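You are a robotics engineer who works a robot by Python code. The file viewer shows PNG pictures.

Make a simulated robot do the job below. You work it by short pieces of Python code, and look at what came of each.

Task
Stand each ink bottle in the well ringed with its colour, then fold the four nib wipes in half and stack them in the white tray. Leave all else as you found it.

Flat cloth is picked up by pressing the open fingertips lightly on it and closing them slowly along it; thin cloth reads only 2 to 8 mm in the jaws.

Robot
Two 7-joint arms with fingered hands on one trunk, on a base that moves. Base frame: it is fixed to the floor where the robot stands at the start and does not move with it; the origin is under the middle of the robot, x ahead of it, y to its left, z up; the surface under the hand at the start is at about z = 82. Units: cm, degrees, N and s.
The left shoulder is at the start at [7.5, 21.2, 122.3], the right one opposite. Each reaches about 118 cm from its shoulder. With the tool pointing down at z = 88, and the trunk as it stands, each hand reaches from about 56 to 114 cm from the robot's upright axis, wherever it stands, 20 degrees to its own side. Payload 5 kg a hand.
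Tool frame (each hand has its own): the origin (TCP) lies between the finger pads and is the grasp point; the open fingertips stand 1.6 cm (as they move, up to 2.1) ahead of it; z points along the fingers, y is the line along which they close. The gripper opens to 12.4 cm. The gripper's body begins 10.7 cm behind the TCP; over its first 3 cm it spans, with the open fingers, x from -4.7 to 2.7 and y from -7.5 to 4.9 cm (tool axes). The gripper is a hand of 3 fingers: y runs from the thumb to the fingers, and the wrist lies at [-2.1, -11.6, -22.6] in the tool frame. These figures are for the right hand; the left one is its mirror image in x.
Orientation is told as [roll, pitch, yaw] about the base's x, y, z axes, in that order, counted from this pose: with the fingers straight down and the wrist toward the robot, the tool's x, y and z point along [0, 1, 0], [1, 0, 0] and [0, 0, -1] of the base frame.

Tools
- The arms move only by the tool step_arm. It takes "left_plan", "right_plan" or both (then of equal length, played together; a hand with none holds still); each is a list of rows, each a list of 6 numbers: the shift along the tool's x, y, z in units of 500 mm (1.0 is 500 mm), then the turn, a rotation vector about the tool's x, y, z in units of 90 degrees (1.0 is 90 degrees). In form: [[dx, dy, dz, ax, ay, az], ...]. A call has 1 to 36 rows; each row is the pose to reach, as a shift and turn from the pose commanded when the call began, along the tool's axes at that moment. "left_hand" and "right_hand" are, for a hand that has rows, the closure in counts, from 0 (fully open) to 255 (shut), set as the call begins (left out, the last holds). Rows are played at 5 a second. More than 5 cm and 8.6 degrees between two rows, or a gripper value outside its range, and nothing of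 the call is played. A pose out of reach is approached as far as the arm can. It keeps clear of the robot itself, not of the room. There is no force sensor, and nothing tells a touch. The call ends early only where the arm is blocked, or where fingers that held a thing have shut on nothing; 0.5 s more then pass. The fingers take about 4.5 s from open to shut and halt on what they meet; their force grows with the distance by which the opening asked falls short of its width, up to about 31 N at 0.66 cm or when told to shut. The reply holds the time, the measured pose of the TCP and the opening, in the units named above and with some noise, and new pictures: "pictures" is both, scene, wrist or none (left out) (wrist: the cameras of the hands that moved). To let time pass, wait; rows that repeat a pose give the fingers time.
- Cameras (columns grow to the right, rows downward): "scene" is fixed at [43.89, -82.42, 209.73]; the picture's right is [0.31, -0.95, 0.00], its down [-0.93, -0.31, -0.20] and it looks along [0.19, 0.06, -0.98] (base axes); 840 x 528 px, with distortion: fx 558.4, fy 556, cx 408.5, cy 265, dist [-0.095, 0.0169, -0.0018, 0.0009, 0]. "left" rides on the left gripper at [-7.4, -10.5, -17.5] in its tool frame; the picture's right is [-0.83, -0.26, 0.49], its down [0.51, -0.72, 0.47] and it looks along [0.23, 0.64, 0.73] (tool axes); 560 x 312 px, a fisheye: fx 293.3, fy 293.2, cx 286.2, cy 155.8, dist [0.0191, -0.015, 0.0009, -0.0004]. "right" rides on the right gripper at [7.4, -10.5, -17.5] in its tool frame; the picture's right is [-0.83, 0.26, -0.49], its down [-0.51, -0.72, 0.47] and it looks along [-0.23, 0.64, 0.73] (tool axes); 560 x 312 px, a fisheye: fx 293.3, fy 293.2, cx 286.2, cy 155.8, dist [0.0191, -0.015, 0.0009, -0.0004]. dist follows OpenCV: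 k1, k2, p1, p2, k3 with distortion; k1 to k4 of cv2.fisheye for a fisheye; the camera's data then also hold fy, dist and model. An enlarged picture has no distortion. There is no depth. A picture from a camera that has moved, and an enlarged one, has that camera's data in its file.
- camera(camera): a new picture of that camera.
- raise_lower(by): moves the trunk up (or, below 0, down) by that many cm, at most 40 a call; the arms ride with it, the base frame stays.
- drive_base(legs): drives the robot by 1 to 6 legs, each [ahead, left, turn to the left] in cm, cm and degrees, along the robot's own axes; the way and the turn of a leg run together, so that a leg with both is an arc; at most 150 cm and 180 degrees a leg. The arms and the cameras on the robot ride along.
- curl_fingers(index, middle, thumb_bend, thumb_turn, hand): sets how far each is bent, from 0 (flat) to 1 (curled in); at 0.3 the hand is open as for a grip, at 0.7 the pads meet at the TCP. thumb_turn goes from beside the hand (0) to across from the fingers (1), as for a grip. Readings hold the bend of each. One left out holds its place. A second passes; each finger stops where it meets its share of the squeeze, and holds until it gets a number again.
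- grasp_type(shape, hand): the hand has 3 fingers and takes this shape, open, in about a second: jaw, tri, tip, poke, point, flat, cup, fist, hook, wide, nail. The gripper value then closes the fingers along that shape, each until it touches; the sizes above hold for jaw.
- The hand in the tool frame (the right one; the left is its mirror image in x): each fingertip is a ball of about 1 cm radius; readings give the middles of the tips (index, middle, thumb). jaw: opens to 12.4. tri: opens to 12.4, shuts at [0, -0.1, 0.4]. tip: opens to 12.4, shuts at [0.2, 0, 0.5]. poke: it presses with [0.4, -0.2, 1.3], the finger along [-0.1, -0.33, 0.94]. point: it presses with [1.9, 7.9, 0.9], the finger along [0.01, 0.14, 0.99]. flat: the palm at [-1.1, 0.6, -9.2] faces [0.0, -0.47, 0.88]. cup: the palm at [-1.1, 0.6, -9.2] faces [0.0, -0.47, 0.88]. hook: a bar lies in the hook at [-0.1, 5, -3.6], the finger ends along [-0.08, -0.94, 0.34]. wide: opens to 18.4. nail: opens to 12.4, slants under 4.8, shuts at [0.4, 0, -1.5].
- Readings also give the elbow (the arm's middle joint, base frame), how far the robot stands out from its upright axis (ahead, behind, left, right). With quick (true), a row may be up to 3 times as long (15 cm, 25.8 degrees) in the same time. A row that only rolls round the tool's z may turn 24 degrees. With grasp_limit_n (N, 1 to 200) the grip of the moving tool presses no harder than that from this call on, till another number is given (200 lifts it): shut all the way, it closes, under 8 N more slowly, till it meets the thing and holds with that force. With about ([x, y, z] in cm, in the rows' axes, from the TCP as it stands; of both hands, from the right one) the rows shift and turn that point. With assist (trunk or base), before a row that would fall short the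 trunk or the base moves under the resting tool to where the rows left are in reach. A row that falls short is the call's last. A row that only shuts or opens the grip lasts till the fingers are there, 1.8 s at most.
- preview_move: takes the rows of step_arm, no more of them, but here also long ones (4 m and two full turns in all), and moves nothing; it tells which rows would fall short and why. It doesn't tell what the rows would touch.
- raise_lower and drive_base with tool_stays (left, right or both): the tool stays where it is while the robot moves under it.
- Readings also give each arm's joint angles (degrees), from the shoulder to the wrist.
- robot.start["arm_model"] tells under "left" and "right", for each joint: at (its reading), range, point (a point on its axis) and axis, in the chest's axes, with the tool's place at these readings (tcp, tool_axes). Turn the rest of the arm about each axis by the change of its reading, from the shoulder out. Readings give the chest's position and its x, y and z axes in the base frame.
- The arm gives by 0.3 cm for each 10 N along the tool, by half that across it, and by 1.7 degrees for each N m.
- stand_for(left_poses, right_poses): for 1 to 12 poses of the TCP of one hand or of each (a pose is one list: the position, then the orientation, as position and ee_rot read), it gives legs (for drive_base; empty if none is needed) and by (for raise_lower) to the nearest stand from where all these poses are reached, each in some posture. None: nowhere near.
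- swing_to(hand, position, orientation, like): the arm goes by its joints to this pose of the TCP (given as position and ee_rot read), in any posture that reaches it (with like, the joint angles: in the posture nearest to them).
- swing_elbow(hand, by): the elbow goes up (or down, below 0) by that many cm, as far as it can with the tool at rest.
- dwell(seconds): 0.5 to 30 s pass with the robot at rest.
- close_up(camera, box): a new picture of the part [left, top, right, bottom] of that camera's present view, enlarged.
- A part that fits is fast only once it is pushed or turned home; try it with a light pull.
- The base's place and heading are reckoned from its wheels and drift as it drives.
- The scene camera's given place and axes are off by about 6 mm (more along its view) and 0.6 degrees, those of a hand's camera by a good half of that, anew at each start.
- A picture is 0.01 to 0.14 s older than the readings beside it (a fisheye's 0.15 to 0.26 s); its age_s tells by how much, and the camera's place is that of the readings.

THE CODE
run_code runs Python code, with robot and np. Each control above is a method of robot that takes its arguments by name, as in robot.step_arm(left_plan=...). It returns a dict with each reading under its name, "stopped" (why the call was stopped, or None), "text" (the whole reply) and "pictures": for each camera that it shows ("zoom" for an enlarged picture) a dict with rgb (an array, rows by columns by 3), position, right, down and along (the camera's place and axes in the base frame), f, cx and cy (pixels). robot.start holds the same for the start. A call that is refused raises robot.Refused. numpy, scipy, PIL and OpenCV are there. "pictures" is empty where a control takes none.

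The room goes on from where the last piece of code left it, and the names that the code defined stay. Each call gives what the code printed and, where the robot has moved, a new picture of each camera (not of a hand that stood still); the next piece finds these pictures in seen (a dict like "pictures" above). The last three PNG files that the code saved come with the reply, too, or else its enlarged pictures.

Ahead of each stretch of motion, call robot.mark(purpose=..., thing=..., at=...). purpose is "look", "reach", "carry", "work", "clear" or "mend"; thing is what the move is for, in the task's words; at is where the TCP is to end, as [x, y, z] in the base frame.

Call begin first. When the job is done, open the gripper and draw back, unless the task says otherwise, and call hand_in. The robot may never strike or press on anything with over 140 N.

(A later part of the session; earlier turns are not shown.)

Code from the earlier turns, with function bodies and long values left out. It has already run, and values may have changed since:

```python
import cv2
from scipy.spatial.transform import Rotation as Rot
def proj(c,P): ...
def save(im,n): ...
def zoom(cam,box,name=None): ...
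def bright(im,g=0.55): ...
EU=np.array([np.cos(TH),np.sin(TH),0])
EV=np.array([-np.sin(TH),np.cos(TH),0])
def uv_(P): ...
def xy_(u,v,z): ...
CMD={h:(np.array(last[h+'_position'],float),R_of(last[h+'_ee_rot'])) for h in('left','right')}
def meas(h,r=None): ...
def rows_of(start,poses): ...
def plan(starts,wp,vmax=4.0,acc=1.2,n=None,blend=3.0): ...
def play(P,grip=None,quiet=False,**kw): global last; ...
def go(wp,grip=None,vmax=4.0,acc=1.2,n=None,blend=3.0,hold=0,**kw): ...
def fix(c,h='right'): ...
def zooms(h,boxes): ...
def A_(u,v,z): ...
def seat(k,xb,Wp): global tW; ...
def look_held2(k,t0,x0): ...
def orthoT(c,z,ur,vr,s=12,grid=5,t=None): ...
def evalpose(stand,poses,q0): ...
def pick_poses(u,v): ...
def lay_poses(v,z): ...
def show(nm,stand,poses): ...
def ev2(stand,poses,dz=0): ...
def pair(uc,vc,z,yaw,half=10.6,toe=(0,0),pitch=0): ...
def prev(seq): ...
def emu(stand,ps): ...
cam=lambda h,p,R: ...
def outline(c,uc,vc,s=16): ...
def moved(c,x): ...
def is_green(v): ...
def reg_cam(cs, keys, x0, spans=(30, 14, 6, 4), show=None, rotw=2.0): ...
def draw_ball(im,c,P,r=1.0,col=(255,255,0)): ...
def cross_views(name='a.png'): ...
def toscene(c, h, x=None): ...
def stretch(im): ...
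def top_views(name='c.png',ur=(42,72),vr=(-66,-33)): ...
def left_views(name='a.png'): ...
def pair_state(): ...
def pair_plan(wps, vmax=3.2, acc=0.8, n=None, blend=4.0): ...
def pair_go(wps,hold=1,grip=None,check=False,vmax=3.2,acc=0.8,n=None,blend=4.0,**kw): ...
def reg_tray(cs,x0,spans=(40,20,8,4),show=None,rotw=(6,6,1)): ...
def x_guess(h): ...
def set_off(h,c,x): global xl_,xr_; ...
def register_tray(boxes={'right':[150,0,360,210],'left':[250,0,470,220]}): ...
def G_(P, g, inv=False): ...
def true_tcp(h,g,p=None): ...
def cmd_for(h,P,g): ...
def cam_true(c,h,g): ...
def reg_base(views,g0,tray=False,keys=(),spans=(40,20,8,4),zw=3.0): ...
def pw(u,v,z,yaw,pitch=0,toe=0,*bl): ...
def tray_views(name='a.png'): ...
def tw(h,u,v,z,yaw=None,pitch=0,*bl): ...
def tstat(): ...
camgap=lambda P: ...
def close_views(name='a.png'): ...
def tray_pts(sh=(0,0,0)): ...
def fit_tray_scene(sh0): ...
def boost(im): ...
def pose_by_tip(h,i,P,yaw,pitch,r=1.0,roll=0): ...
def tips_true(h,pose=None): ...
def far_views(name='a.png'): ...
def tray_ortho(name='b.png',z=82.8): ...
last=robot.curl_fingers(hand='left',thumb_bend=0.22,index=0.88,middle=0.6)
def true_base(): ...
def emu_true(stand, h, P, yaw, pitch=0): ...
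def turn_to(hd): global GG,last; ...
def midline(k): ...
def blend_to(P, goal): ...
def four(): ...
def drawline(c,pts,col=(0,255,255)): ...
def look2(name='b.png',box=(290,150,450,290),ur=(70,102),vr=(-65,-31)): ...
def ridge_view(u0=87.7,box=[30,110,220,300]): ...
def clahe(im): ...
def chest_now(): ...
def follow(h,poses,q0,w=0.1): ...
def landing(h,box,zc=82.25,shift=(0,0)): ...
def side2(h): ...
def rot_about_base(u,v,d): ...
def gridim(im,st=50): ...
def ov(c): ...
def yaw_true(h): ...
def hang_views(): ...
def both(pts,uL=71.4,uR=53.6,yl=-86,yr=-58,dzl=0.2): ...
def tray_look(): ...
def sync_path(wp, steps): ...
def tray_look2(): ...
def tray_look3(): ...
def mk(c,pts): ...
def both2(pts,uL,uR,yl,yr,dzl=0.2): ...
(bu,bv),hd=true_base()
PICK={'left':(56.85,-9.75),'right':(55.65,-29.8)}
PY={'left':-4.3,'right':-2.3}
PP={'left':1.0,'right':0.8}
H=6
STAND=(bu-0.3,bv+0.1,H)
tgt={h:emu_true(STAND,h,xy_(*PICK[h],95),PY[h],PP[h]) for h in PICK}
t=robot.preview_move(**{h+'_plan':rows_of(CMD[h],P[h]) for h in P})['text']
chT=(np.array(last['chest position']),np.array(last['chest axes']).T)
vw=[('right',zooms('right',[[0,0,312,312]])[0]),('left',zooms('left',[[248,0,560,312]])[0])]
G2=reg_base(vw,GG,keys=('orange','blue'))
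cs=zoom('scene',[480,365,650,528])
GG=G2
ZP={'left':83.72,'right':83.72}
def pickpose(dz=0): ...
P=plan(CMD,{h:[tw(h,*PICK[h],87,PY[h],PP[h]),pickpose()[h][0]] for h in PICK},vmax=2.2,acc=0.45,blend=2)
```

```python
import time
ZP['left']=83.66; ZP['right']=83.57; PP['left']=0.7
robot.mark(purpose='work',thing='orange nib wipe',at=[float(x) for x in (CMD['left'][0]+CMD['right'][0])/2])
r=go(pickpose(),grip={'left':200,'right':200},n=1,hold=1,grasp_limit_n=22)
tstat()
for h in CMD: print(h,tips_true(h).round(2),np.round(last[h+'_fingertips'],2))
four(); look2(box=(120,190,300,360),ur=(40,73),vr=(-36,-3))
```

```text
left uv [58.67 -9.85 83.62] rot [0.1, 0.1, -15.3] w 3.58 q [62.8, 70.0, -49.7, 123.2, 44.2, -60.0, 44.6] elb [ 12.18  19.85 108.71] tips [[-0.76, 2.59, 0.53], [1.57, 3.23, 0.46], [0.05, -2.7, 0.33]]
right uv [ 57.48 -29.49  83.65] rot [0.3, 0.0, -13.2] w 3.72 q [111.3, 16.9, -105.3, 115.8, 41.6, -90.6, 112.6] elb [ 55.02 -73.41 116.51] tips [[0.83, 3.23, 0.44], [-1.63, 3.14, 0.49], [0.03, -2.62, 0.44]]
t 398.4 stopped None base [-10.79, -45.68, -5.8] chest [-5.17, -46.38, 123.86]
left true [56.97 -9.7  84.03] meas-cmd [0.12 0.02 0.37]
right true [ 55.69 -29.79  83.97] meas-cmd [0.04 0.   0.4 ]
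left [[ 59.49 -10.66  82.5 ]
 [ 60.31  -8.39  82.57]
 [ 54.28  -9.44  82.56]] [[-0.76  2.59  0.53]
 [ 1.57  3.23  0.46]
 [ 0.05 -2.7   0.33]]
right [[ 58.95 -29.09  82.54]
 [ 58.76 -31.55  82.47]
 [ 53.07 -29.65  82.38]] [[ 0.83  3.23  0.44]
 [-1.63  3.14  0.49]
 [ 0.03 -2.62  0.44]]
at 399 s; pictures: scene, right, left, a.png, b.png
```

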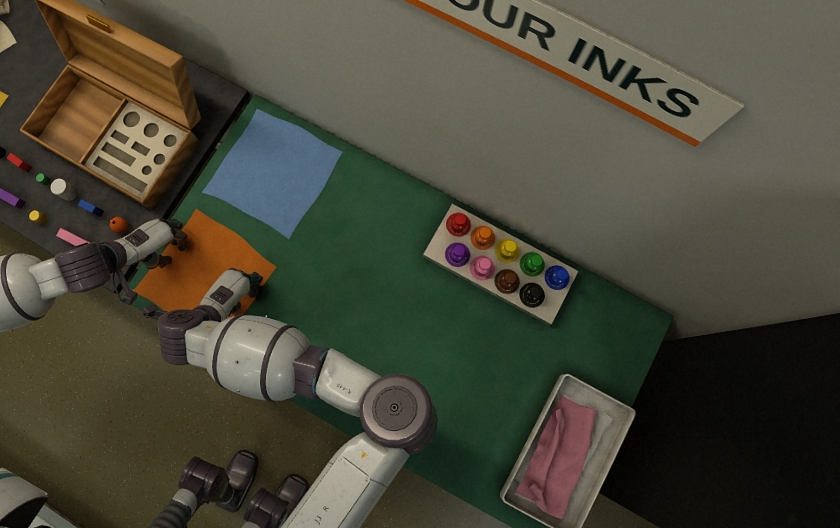

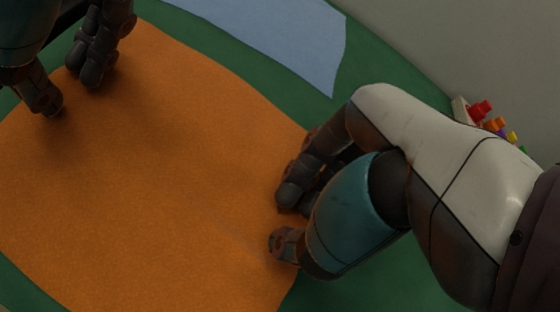

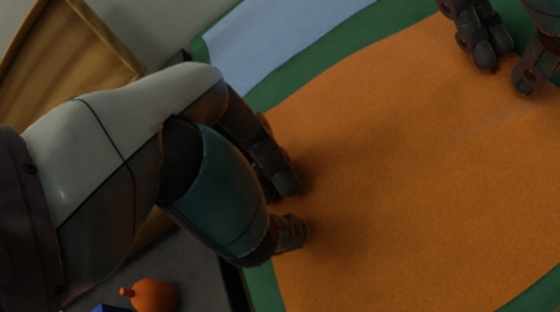

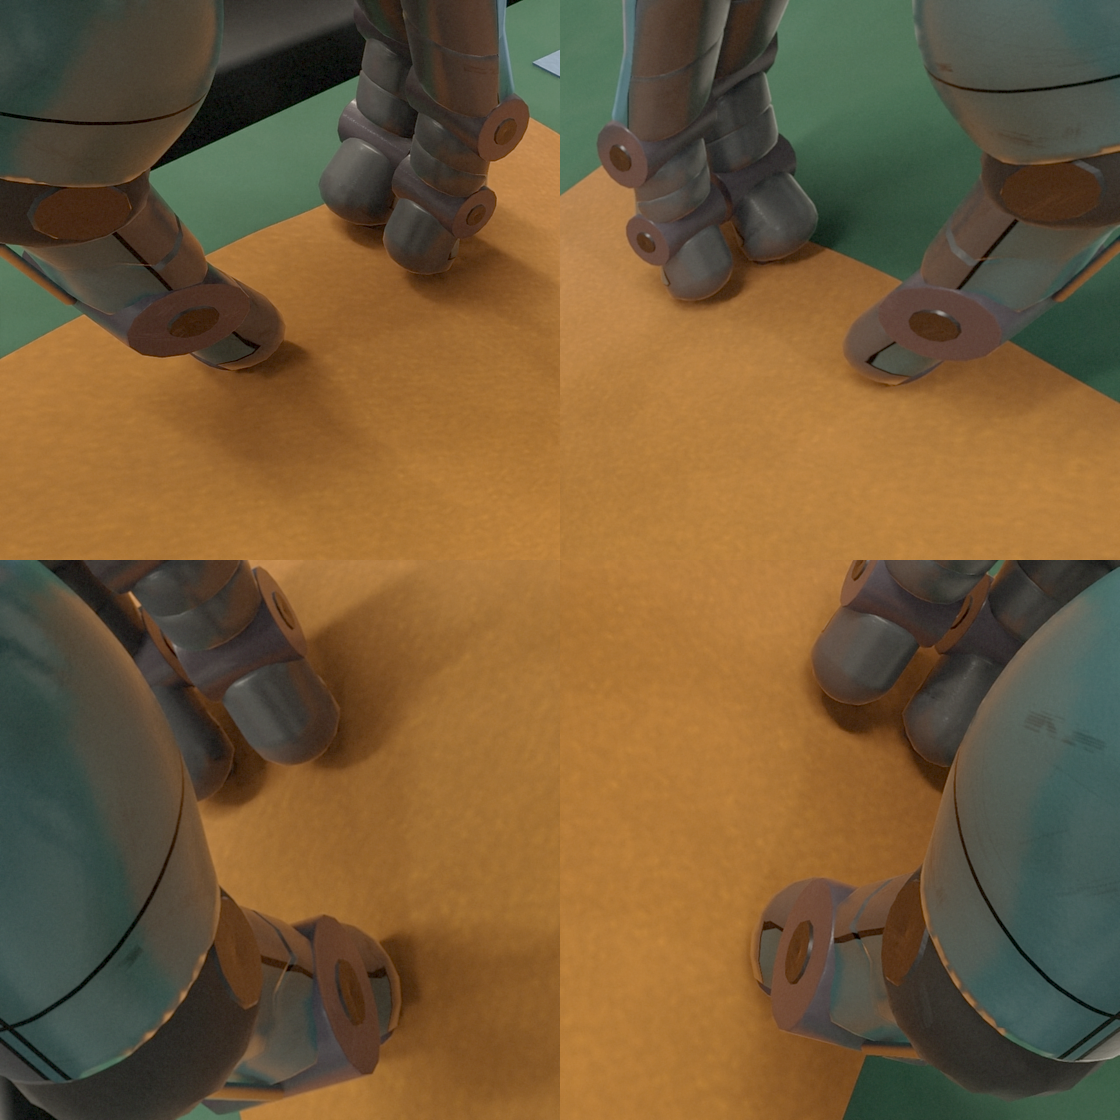

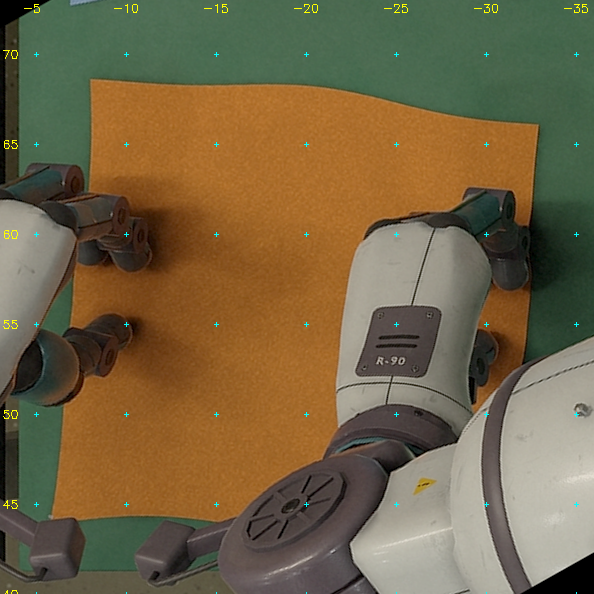

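```python
rr=robot.camera(camera='scene'); print(rr.keys()); print(rr['text'][:1500])
c0=robot.start['pictures']['scene'] if 'pictures' in robot.start else robot.start['scene']
try:
    c0=fix(c0)
except Exception as e: print(e)
z=zoom('scene',[120,190,300,360])
save(np.hstack([bright(orthoT(c0,82.2,(40,73),(-36,-3),18),.7),bright(orthoT(z,82.2,(40,73),(-36,-3),18),.7)]),'b.png')
four()
```

```text
dict_keys(['stopped', 'text', 'taken', 'pictures'])
taken
at 400 s; pictures: b.png, a.png
```

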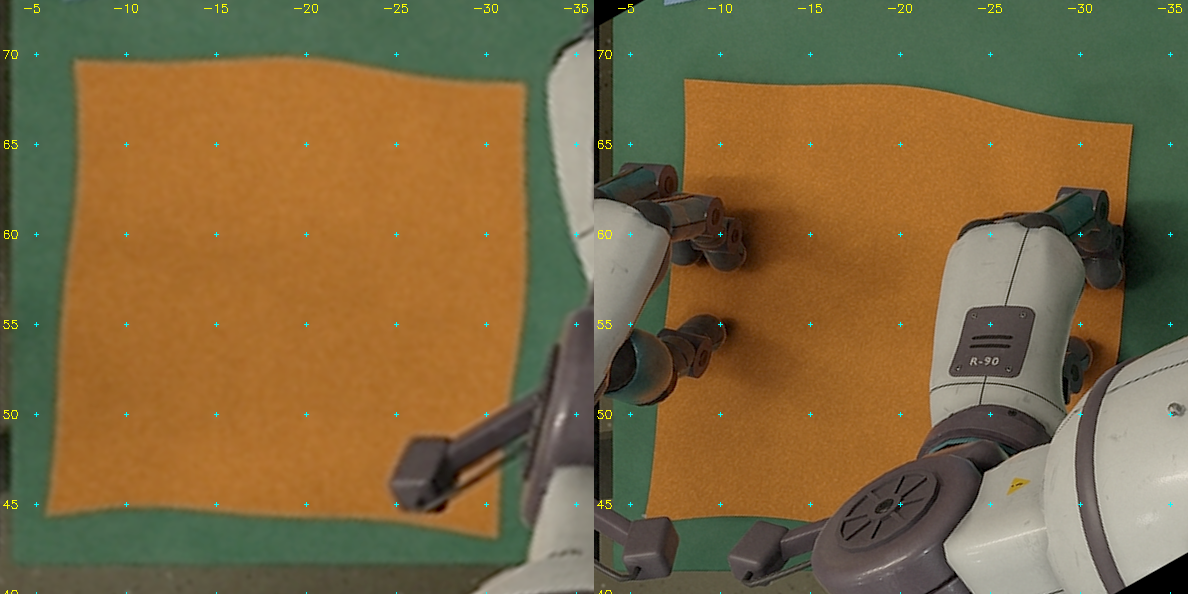

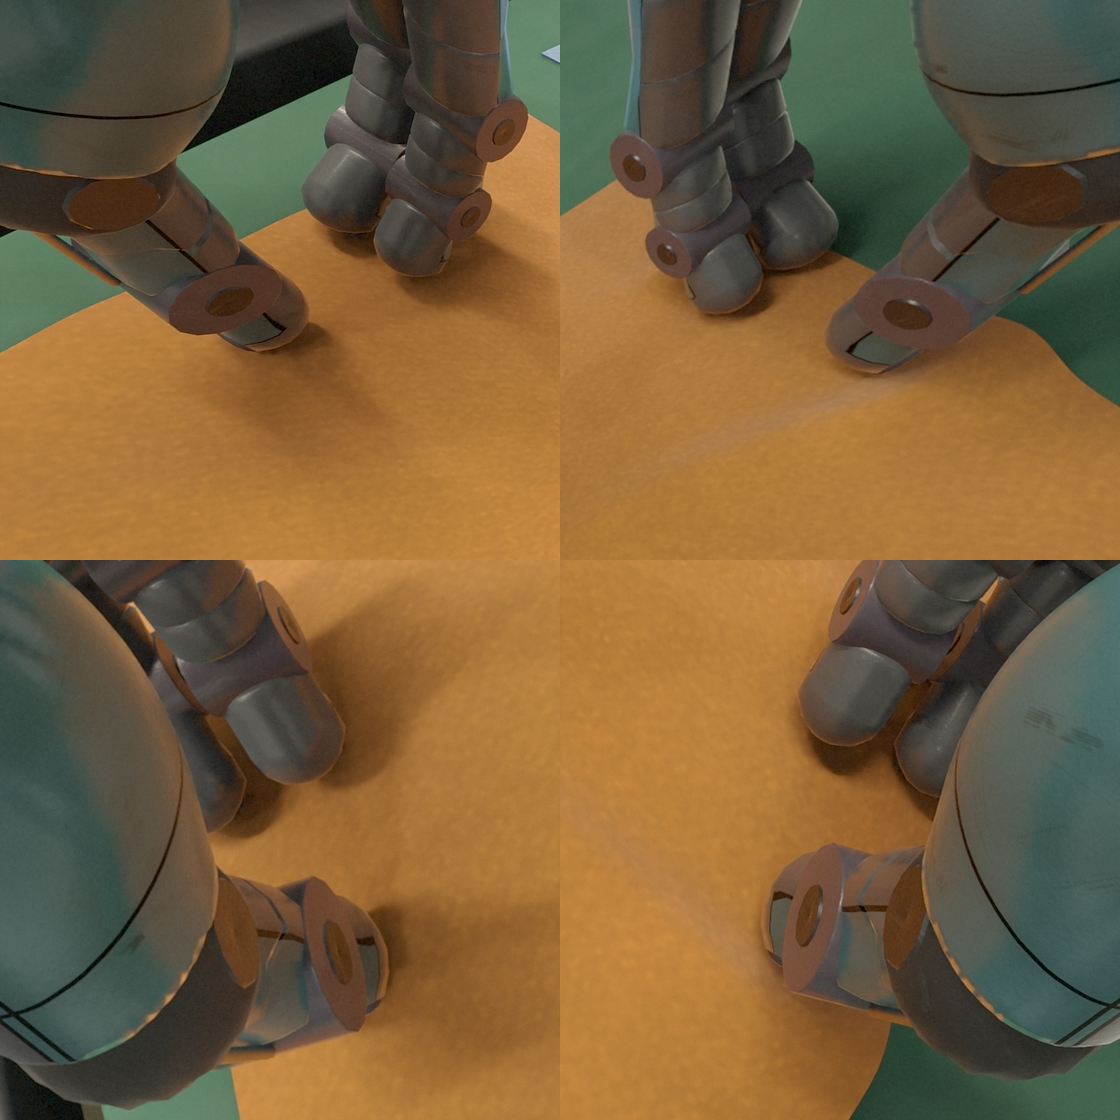

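```python
def profile_view(c,vplane,ur,zr,s=45):
    us=np.arange(ur[0],ur[1],1/s); zs=np.arange(zr[1],zr[0],-1/s); Z,U=np.meshgrid(zs,us,indexing='ij')
    P=U.reshape(-1,1)*EU+vplane*EV+Z.reshape(-1,1)*np.array([0,0,1.])
    q=proj(c,P).reshape(*U.shape,2).astype(np.float32); im=bright(cv2.remap(c['rgb'],q[...,0],q[...,1],cv2.INTER_CUBIC),.6).copy()
    for u in range(int(ur[0])+1,int(ur[1]),2):
        for z in range(int(np.ceil(zr[0])),int(zr[1])+1): cv2.drawMarker(im,(int((u-ur[0])*s),int((zr[1]-z)*s)),(0,255,255) if z!=82 else (255,0,0),cv2.MARKER_CROSS,7,1)
        cv2.putText(im,str(u),(int((u-ur[0])*s)-8,12),0,0.4,(255,255,0),1)
    return im
cl=cam_true(zooms('left',[[400,0,560,200]])[0],'left',GG); cr=cam_true(zooms('right',[[0,0,170,200]])[0],'right',GG)
save(np.vstack([profile_view(cl,-32.2,(44,68),(78,88)),profile_view(cr,-7.0,(44,68),(78,88))]),'a.png')
save(np.hstack([bright(cl['rgb'],.6),cv2.resize(bright(cr['rgb'],.6),(cl['rgb'].shape[1],cl['rgb'].shape[0]))]),'b.png')
for h in CMD:
    p,R=meas(h); print(h,'rot defl tool axes',Rot.from_matrix(CMD[h][1].T@R).as_rotvec(degrees=True).round(2))
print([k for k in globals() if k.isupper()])
```

```text
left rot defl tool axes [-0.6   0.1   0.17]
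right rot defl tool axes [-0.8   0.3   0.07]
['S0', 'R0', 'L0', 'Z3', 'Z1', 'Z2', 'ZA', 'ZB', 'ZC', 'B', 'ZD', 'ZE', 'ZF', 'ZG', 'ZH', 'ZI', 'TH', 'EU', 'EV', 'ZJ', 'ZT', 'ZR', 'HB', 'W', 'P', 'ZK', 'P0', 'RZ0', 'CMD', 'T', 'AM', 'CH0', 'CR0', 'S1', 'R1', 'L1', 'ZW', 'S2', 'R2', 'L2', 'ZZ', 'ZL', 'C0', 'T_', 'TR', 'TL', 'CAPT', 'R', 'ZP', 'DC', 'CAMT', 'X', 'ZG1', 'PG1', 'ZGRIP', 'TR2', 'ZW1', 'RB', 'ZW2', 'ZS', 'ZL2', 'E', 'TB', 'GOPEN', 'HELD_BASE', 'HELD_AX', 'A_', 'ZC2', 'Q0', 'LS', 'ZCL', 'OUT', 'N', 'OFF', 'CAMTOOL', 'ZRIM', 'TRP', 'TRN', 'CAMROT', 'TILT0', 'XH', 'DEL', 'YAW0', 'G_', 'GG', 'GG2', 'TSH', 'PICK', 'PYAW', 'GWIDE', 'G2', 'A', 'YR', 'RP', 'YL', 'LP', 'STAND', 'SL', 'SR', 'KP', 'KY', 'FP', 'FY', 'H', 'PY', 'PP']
at 400 s; pictures: a.png, b.png
```

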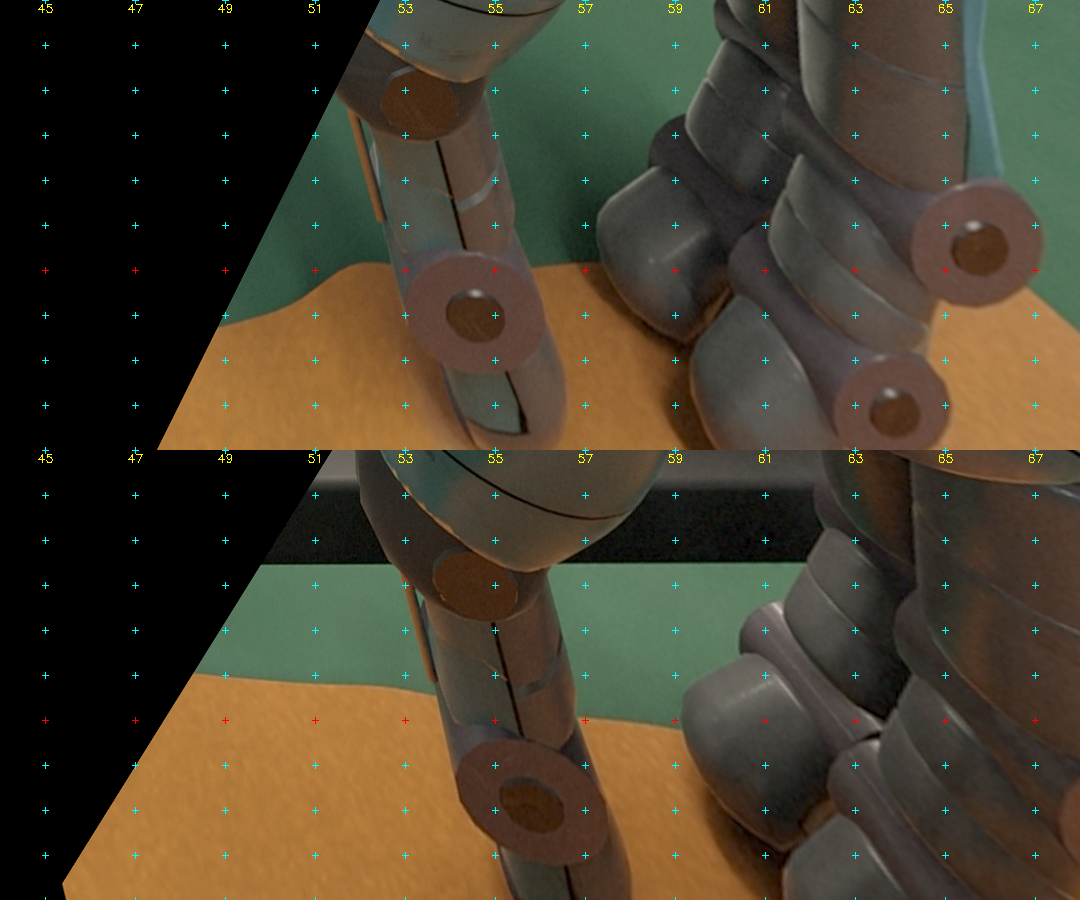

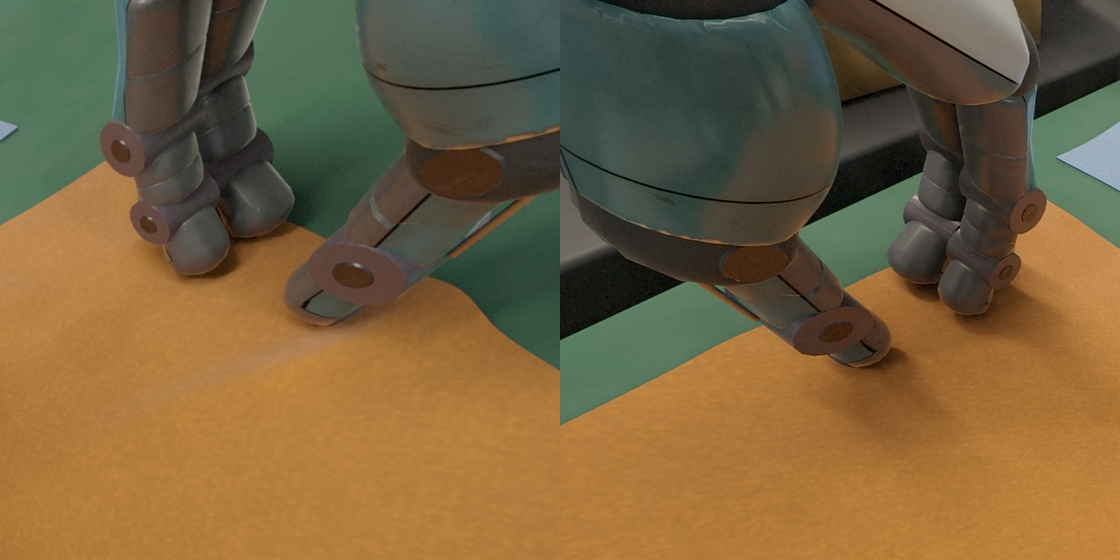

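```python
cl=cam_true(fix(robot.camera(camera='left')['pictures']['left'],'left'),'left',GG); cr=cam_true(fix(robot.camera(camera='right')['pictures']['right'],'right'),'right',GG)
save(np.hstack([bright(orthoT(c,82.2,(40,73),(-36,-3),16),.7) for c in (cl,cr,c0)]),'a.png')
```

```text
at 400 s; pictures: a.png
```

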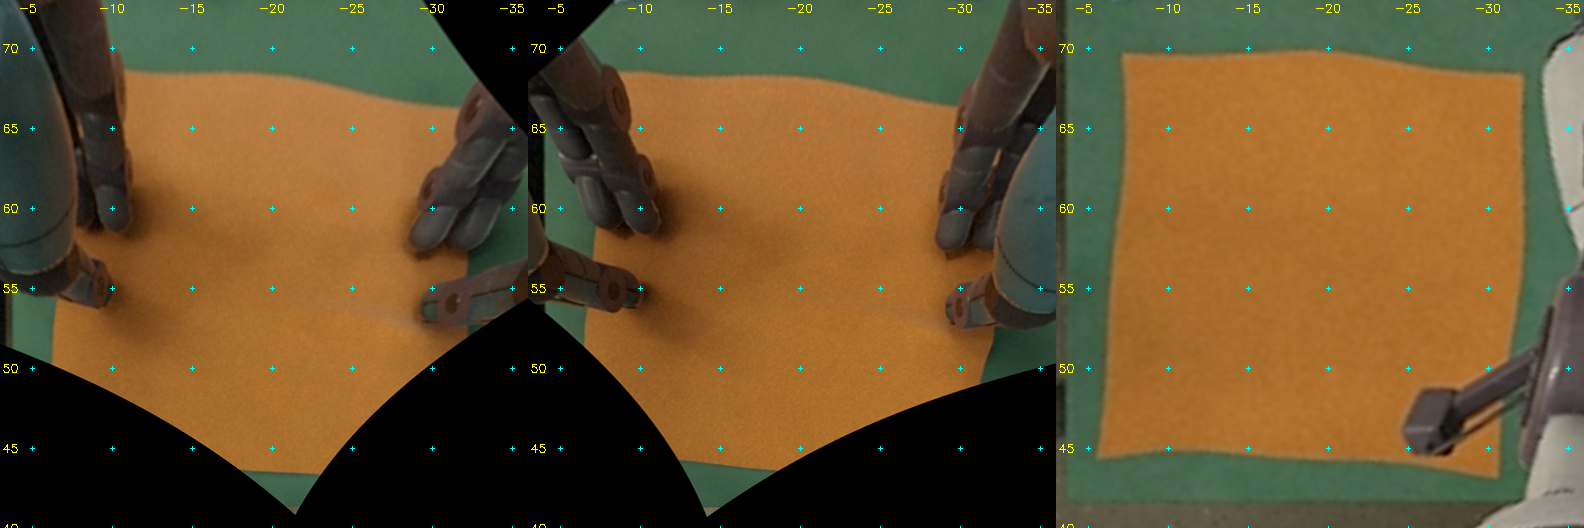

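```python
def defl():
    for h in CMD:
        p,R=meas(h); print(h,'rot defl',Rot.from_matrix(CMD[h][1].T@R).as_rotvec(degrees=True).round(2),'pos',(CMD[h][1].T@(p-CMD[h][0])).round(2),'tips',np.round(last[h+'_fingertips'],2).tolist())
robot.mark(purpose='mend',thing='orange nib wipe',at=[float(x) for x in (CMD['left'][0]+CMD['right'][0])/2])
r=go(pickpose(),grip={'left':152,'right':152},n=1,hold=6,grasp_limit_n=22,quiet=True)
defl()
four(); look2(box=(120,190,300,360),ur=(40,73),vr=(-36,-3))
```

```text
left rot defl [-0.4   0.    0.08] pos [ 0.02 -0.16 -0.38] tips [[-0.75, 3.59, 0.58], [1.65, 3.45, 0.51], [0.02, -3.56, 0.44]]
right rot defl [-0.6   0.2  -0.03] pos [ 0.04 -0.02 -0.35] tips [[0.74, 3.51, 0.5], [-1.59, 3.45, 0.55], [-0.03, -3.59, 0.26]]
at 403 s; pictures: scene, right, left, a.png, b.png
```

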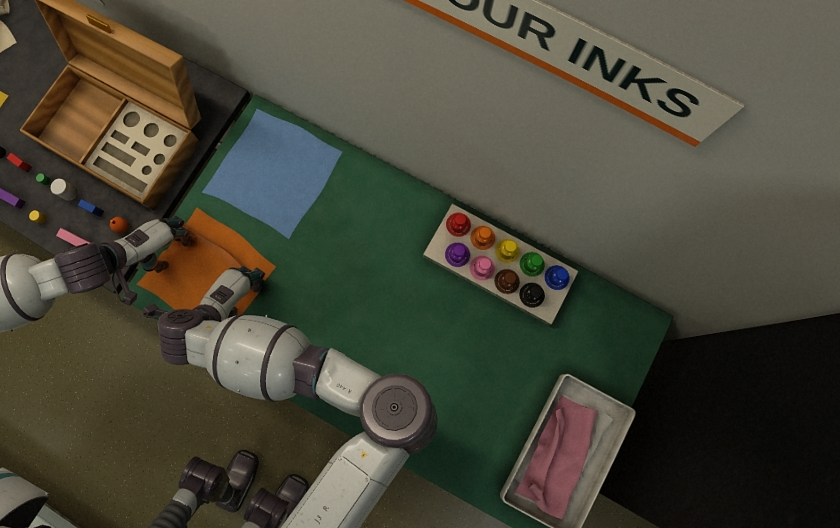

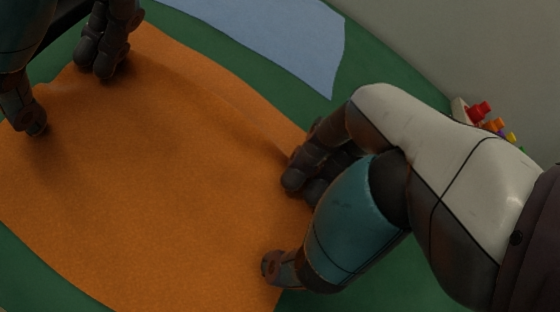

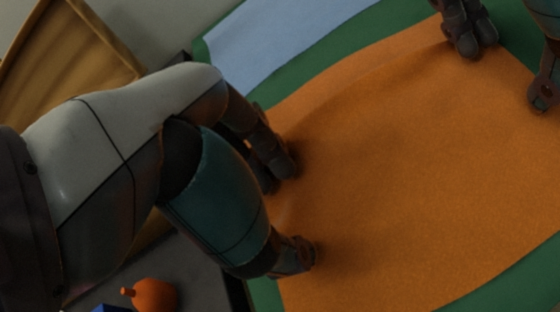

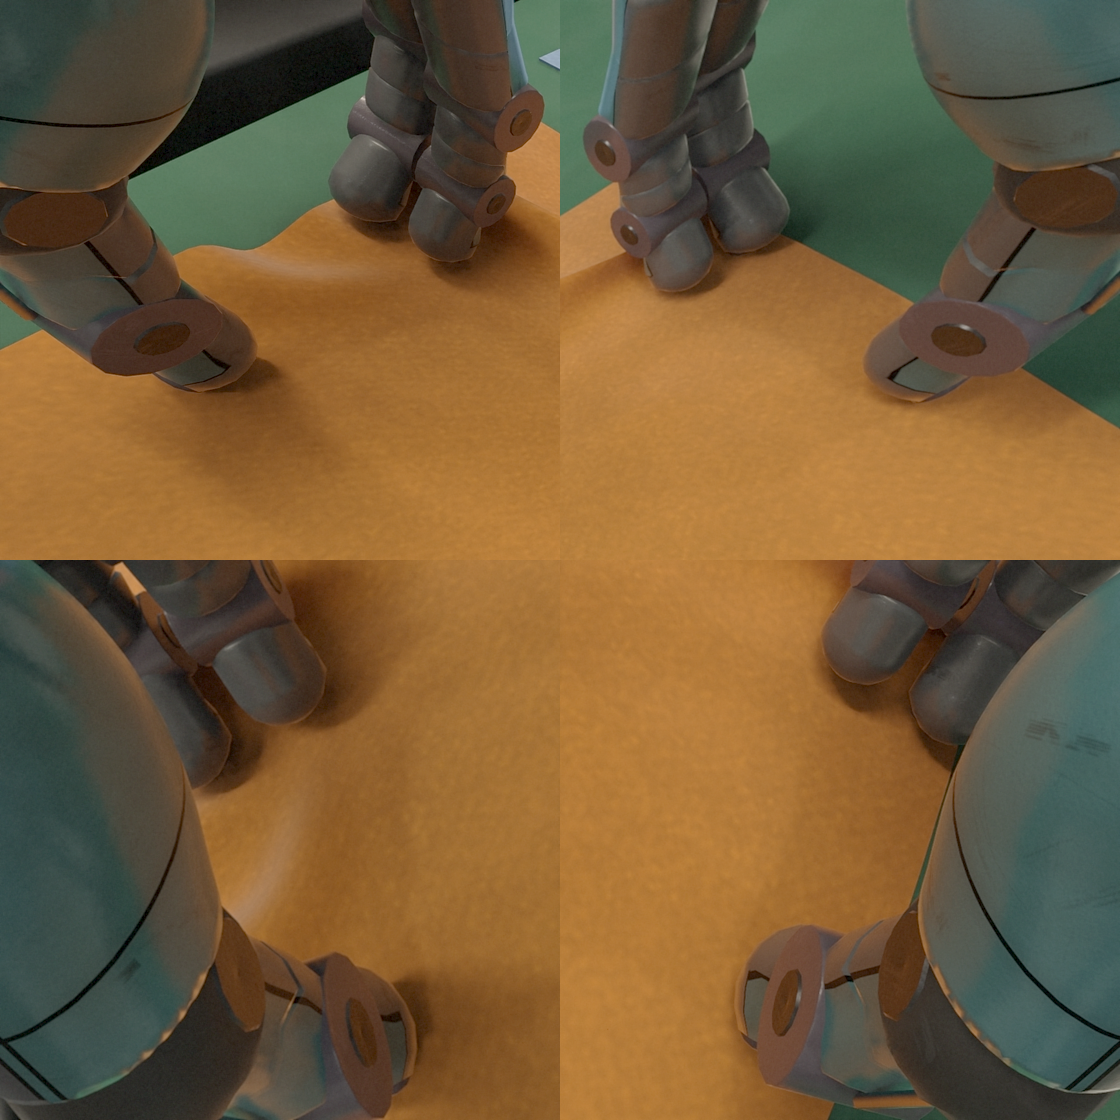

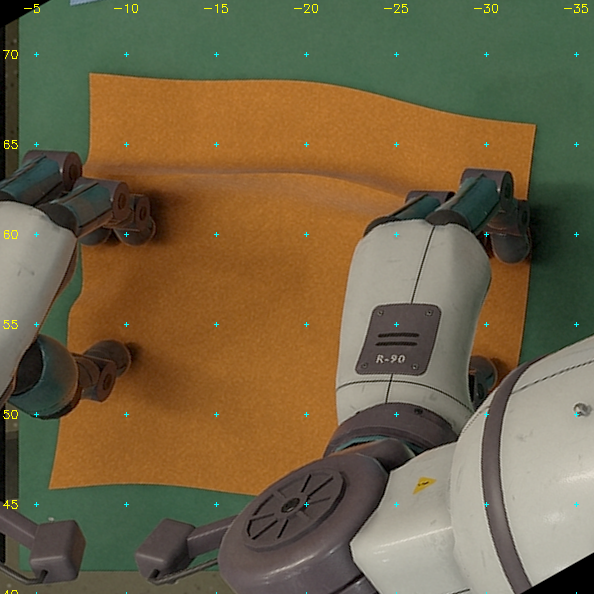

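```python
PICK={'left':(58.3,-9.85),'right':(57.0,-29.8)}; PP={'left':-0.3,'right':-0.5}
wp={h:[(CMD[h][0]+[0,0,1.5],CMD[h][1],1.0),tw(h,*PICK[h],85.5,PY[h],PP[h])] for h in PICK}
robot.mark(purpose='mend',thing='orange nib wipe',at=[float(x) for x in (wp['left'][-1][0]+wp['right'][-1][0])/2])
r=go(wp,grip={'left':154,'right':154},vmax=1.2,acc=0.6,hold=1,quiet=True); defl(); tstat()
time.sleep(1.0)
cl=cam_true(fix(robot.camera(camera='left')['pictures']['left'],'left'),'left',GG); cr=cam_true(fix(robot.camera(camera='right')['pictures']['right'],'right'),'right',GG)
z=zoom('scene',[120,190,300,360])
save(np.hstack([bright(orthoT(c,82.2,(40,73),(-36,-3),16),.7) for c in (cl,cr,z)]),'b.png'); four()
```

```text
left rot defl [-0.1  -0.1   0.08] pos [-0.07  0.04 -0.01] tips [[-0.83, 3.36, 0.56], [1.65, 3.45, 0.51], [0.03, -3.5, 0.41]]
right rot defl [ 0.1   0.2  -0.12] pos [-0.06  0.01 -0.03] tips [[0.87, 3.5, 0.54], [-1.59, 3.45, 0.55], [-0.03, -3.59, 0.26]]
left true [58.33 -9.92 85.51] meas-cmd [ 0.02 -0.08  0.01]
right true [ 57.01 -29.86  85.53] meas-cmd [-0.   -0.06  0.03]
at 405 s; pictures: scene, right, left, b.png, a.png
```

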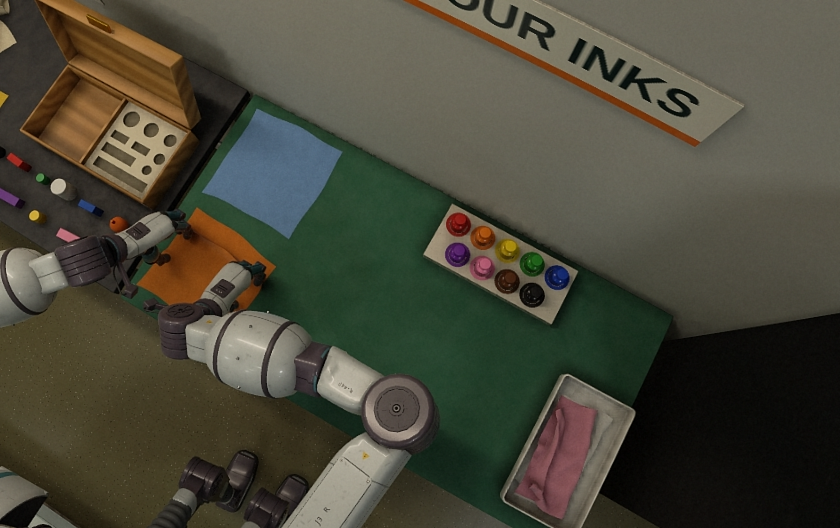

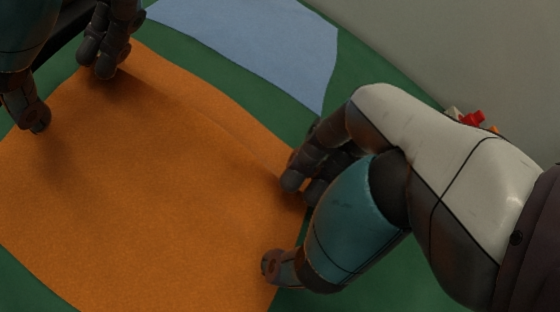

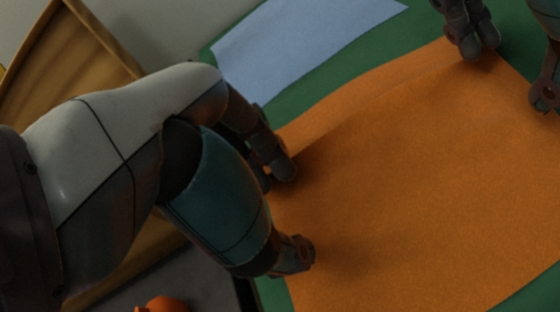

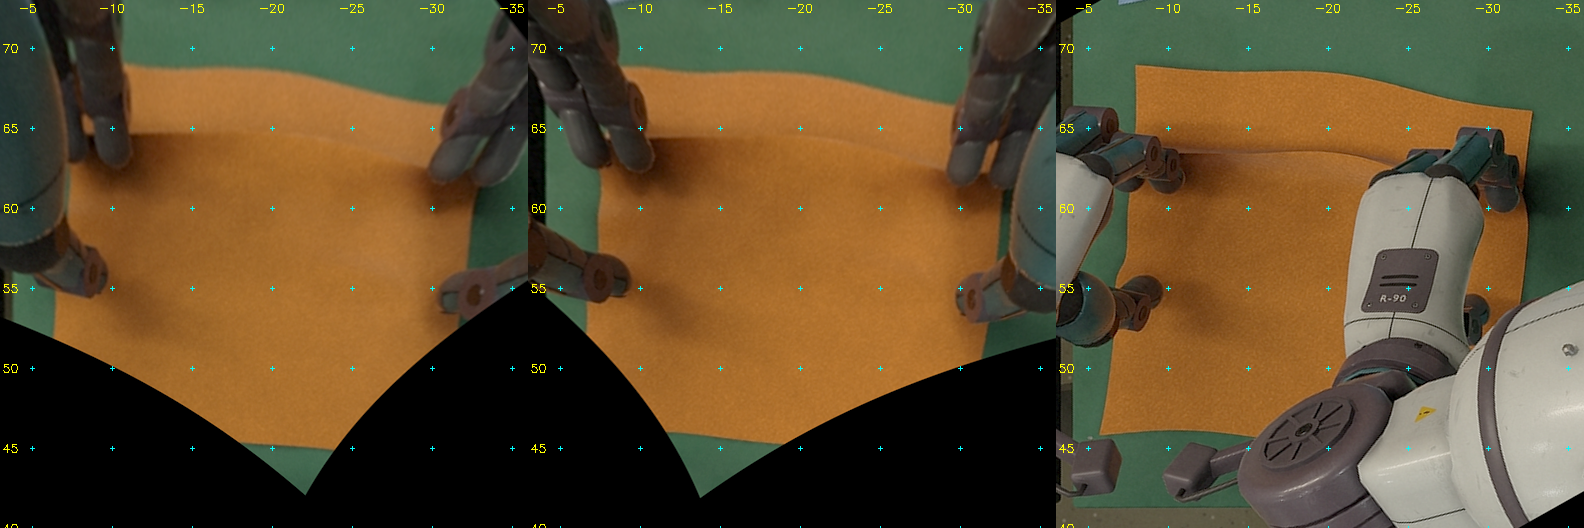

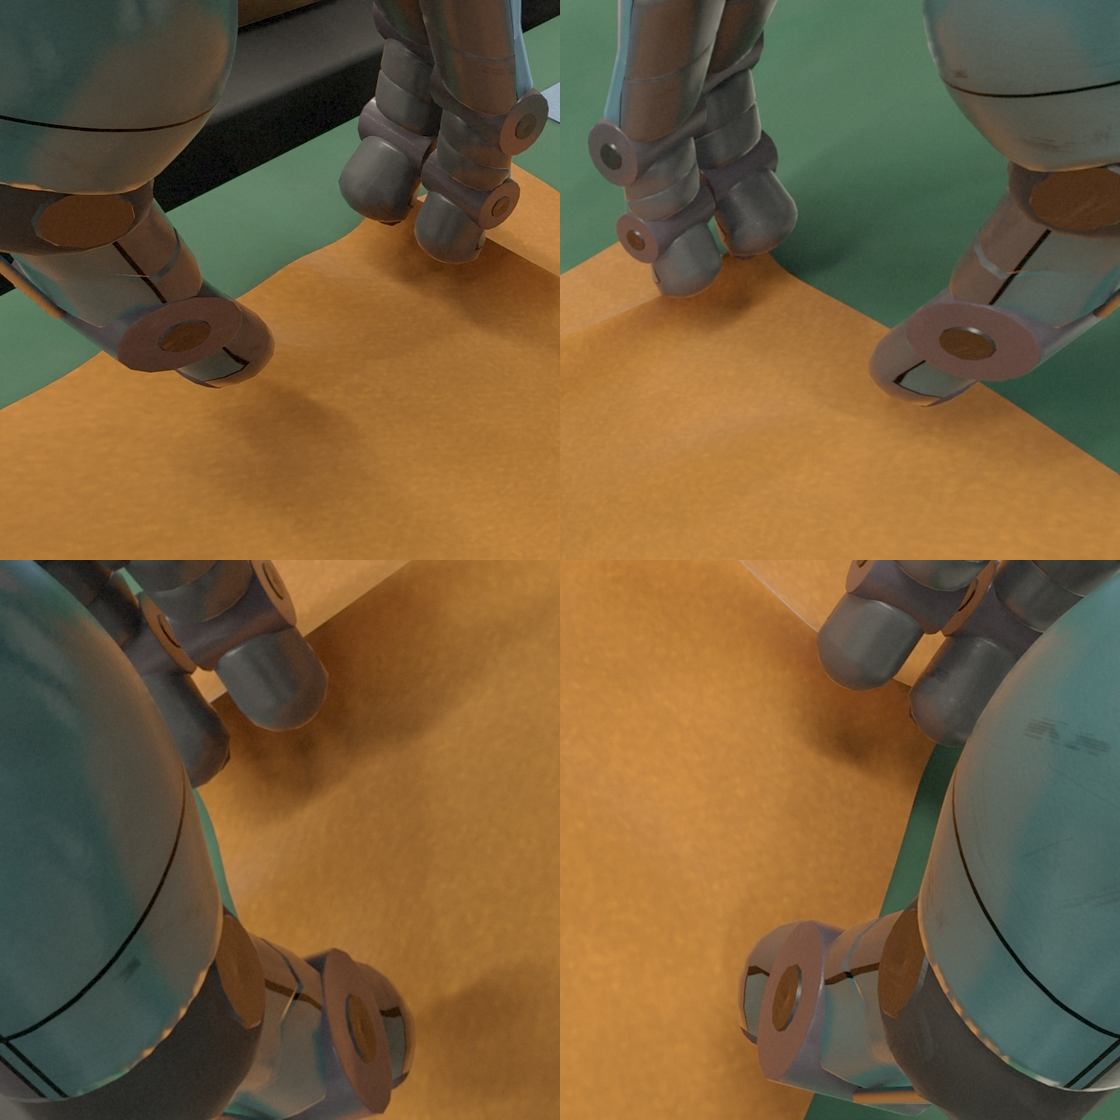

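```python
PICK={'left':(58.3,-9.85),'right':(56.45,-29.8)}; ZP={'left':83.62,'right':83.55}
robot.mark(purpose='reach',thing='orange nib wipe',at=[float(x) for x in (pickpose()['left'][0][0]+pickpose()['right'][0][0])/2])
r=go(pickpose(),vmax=0.7,acc=0.4,hold=2,quiet=True); defl(); tstat()
four(); look2(box=(120,190,300,360),ur=(40,73),vr=(-36,-3))
```

```text
left rot defl [-0.3   0.   -0.02] pos [-0.07  0.03 -0.41] tips [[-0.83, 3.36, 0.56], [1.65, 3.45, 0.51], [0.03, -3.5, 0.41]]
right rot defl [-0.    0.   -0.12] pos [ 0.03 -0.03 -0.43] tips [[0.87, 3.5, 0.54], [-1.55, 3.53, 0.47], [0.06, -3.6, 0.45]]
left true [58.32 -9.92 84.03] meas-cmd [ 0.01 -0.08  0.41]
right true [ 56.42 -29.77  83.98] meas-cmd [-0.02  0.03  0.43]
at 407 s; pictures: scene, right, left, a.png, b.png
```

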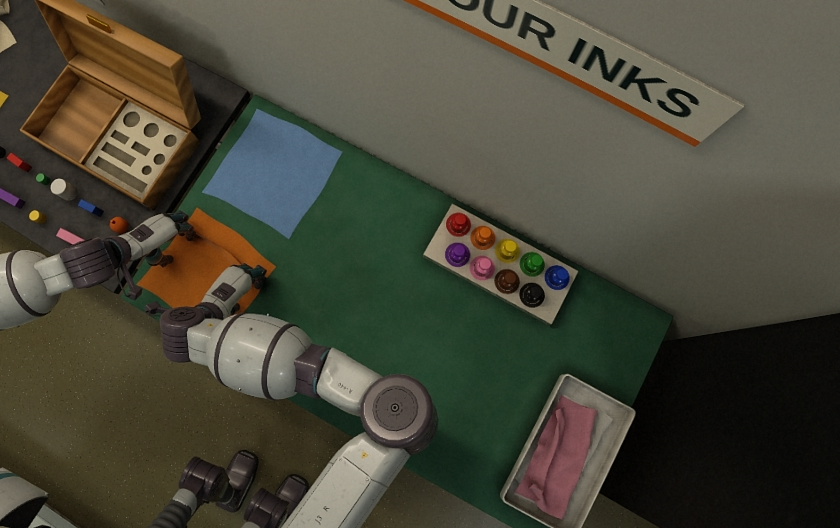

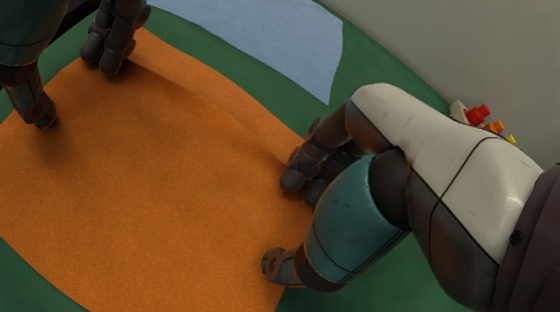

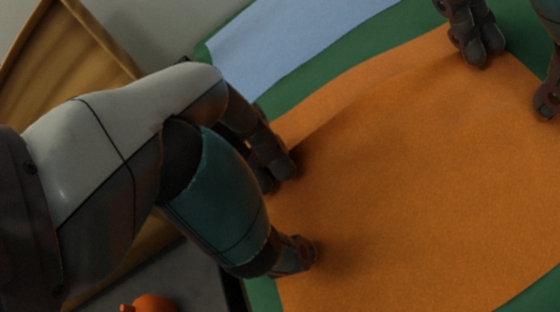

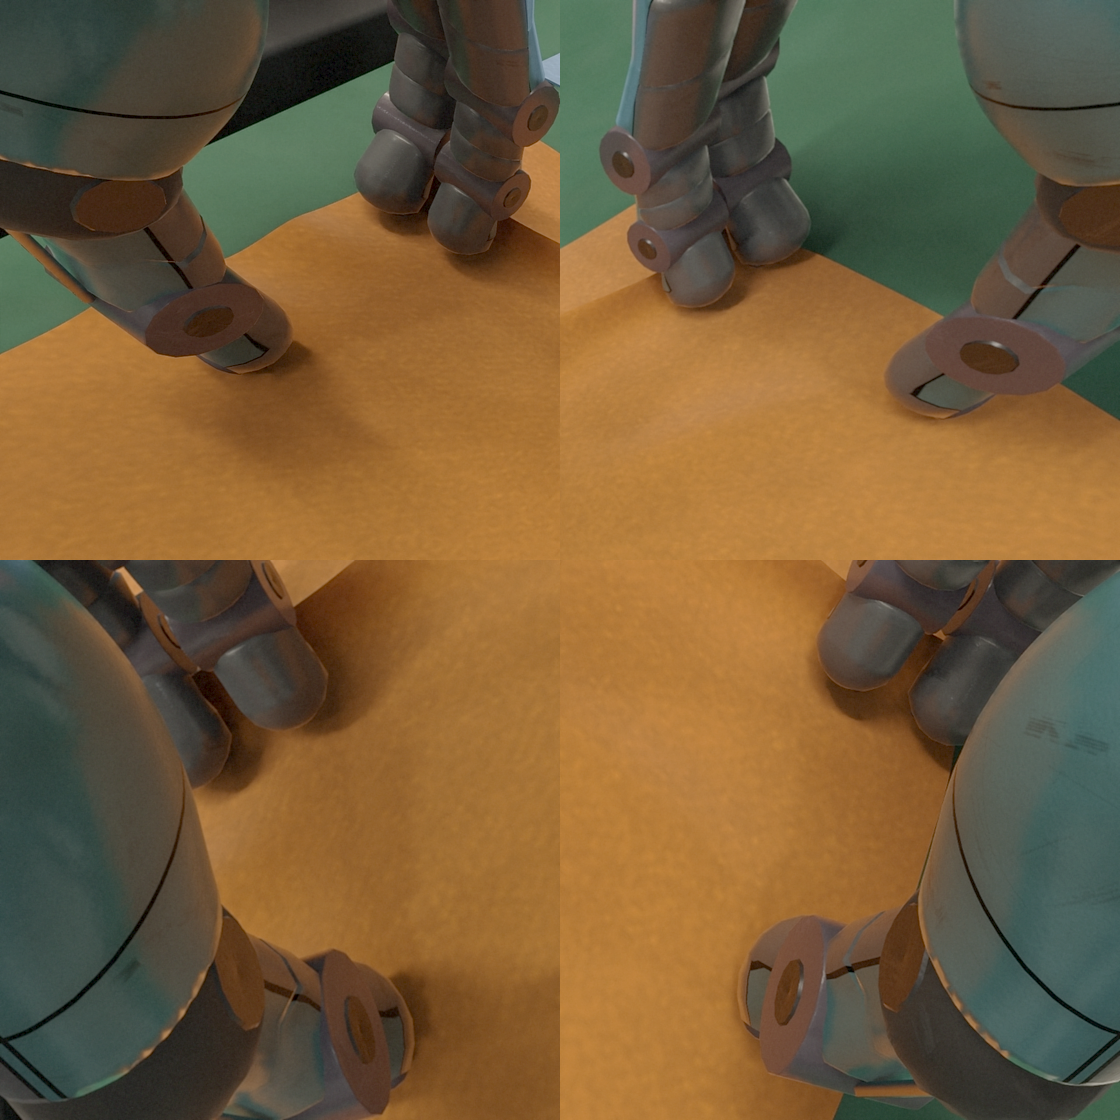

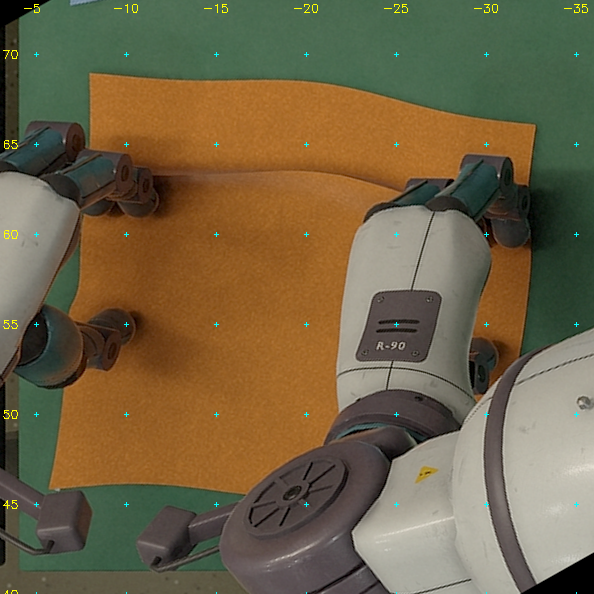

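```python
PP={'left':-0.4,'right':-0.45}
robot.mark(purpose='work',thing='orange nib wipe',at=[float(x) for x in (CMD['left'][0]+CMD['right'][0])/2])
r=go(pickpose(),grip={'left':205,'right':205},n=1,hold=6,grasp_limit_n=22,quiet=True); defl()
time.sleep(0.5)
four(); look2(box=(120,190,300,360),ur=(40,73),vr=(-36,-3))
```

```text
left rot defl [-0.3  -0.    0.08] pos [-0.08  0.05 -0.22] tips [[-0.86, 1.32, 0.27], [1.47, 1.67, 0.35], [-0.13, -1.21, 0.2]]
right rot defl [-0.35 -0.1  -0.12] pos [-0.03 -0.05 -0.22] tips [[0.93, 1.18, 0.29], [-1.5, 1.55, 0.34], [0.15, -1.16, 0.12]]
at 410 s; pictures: scene, right, left, a.png, b.png
```

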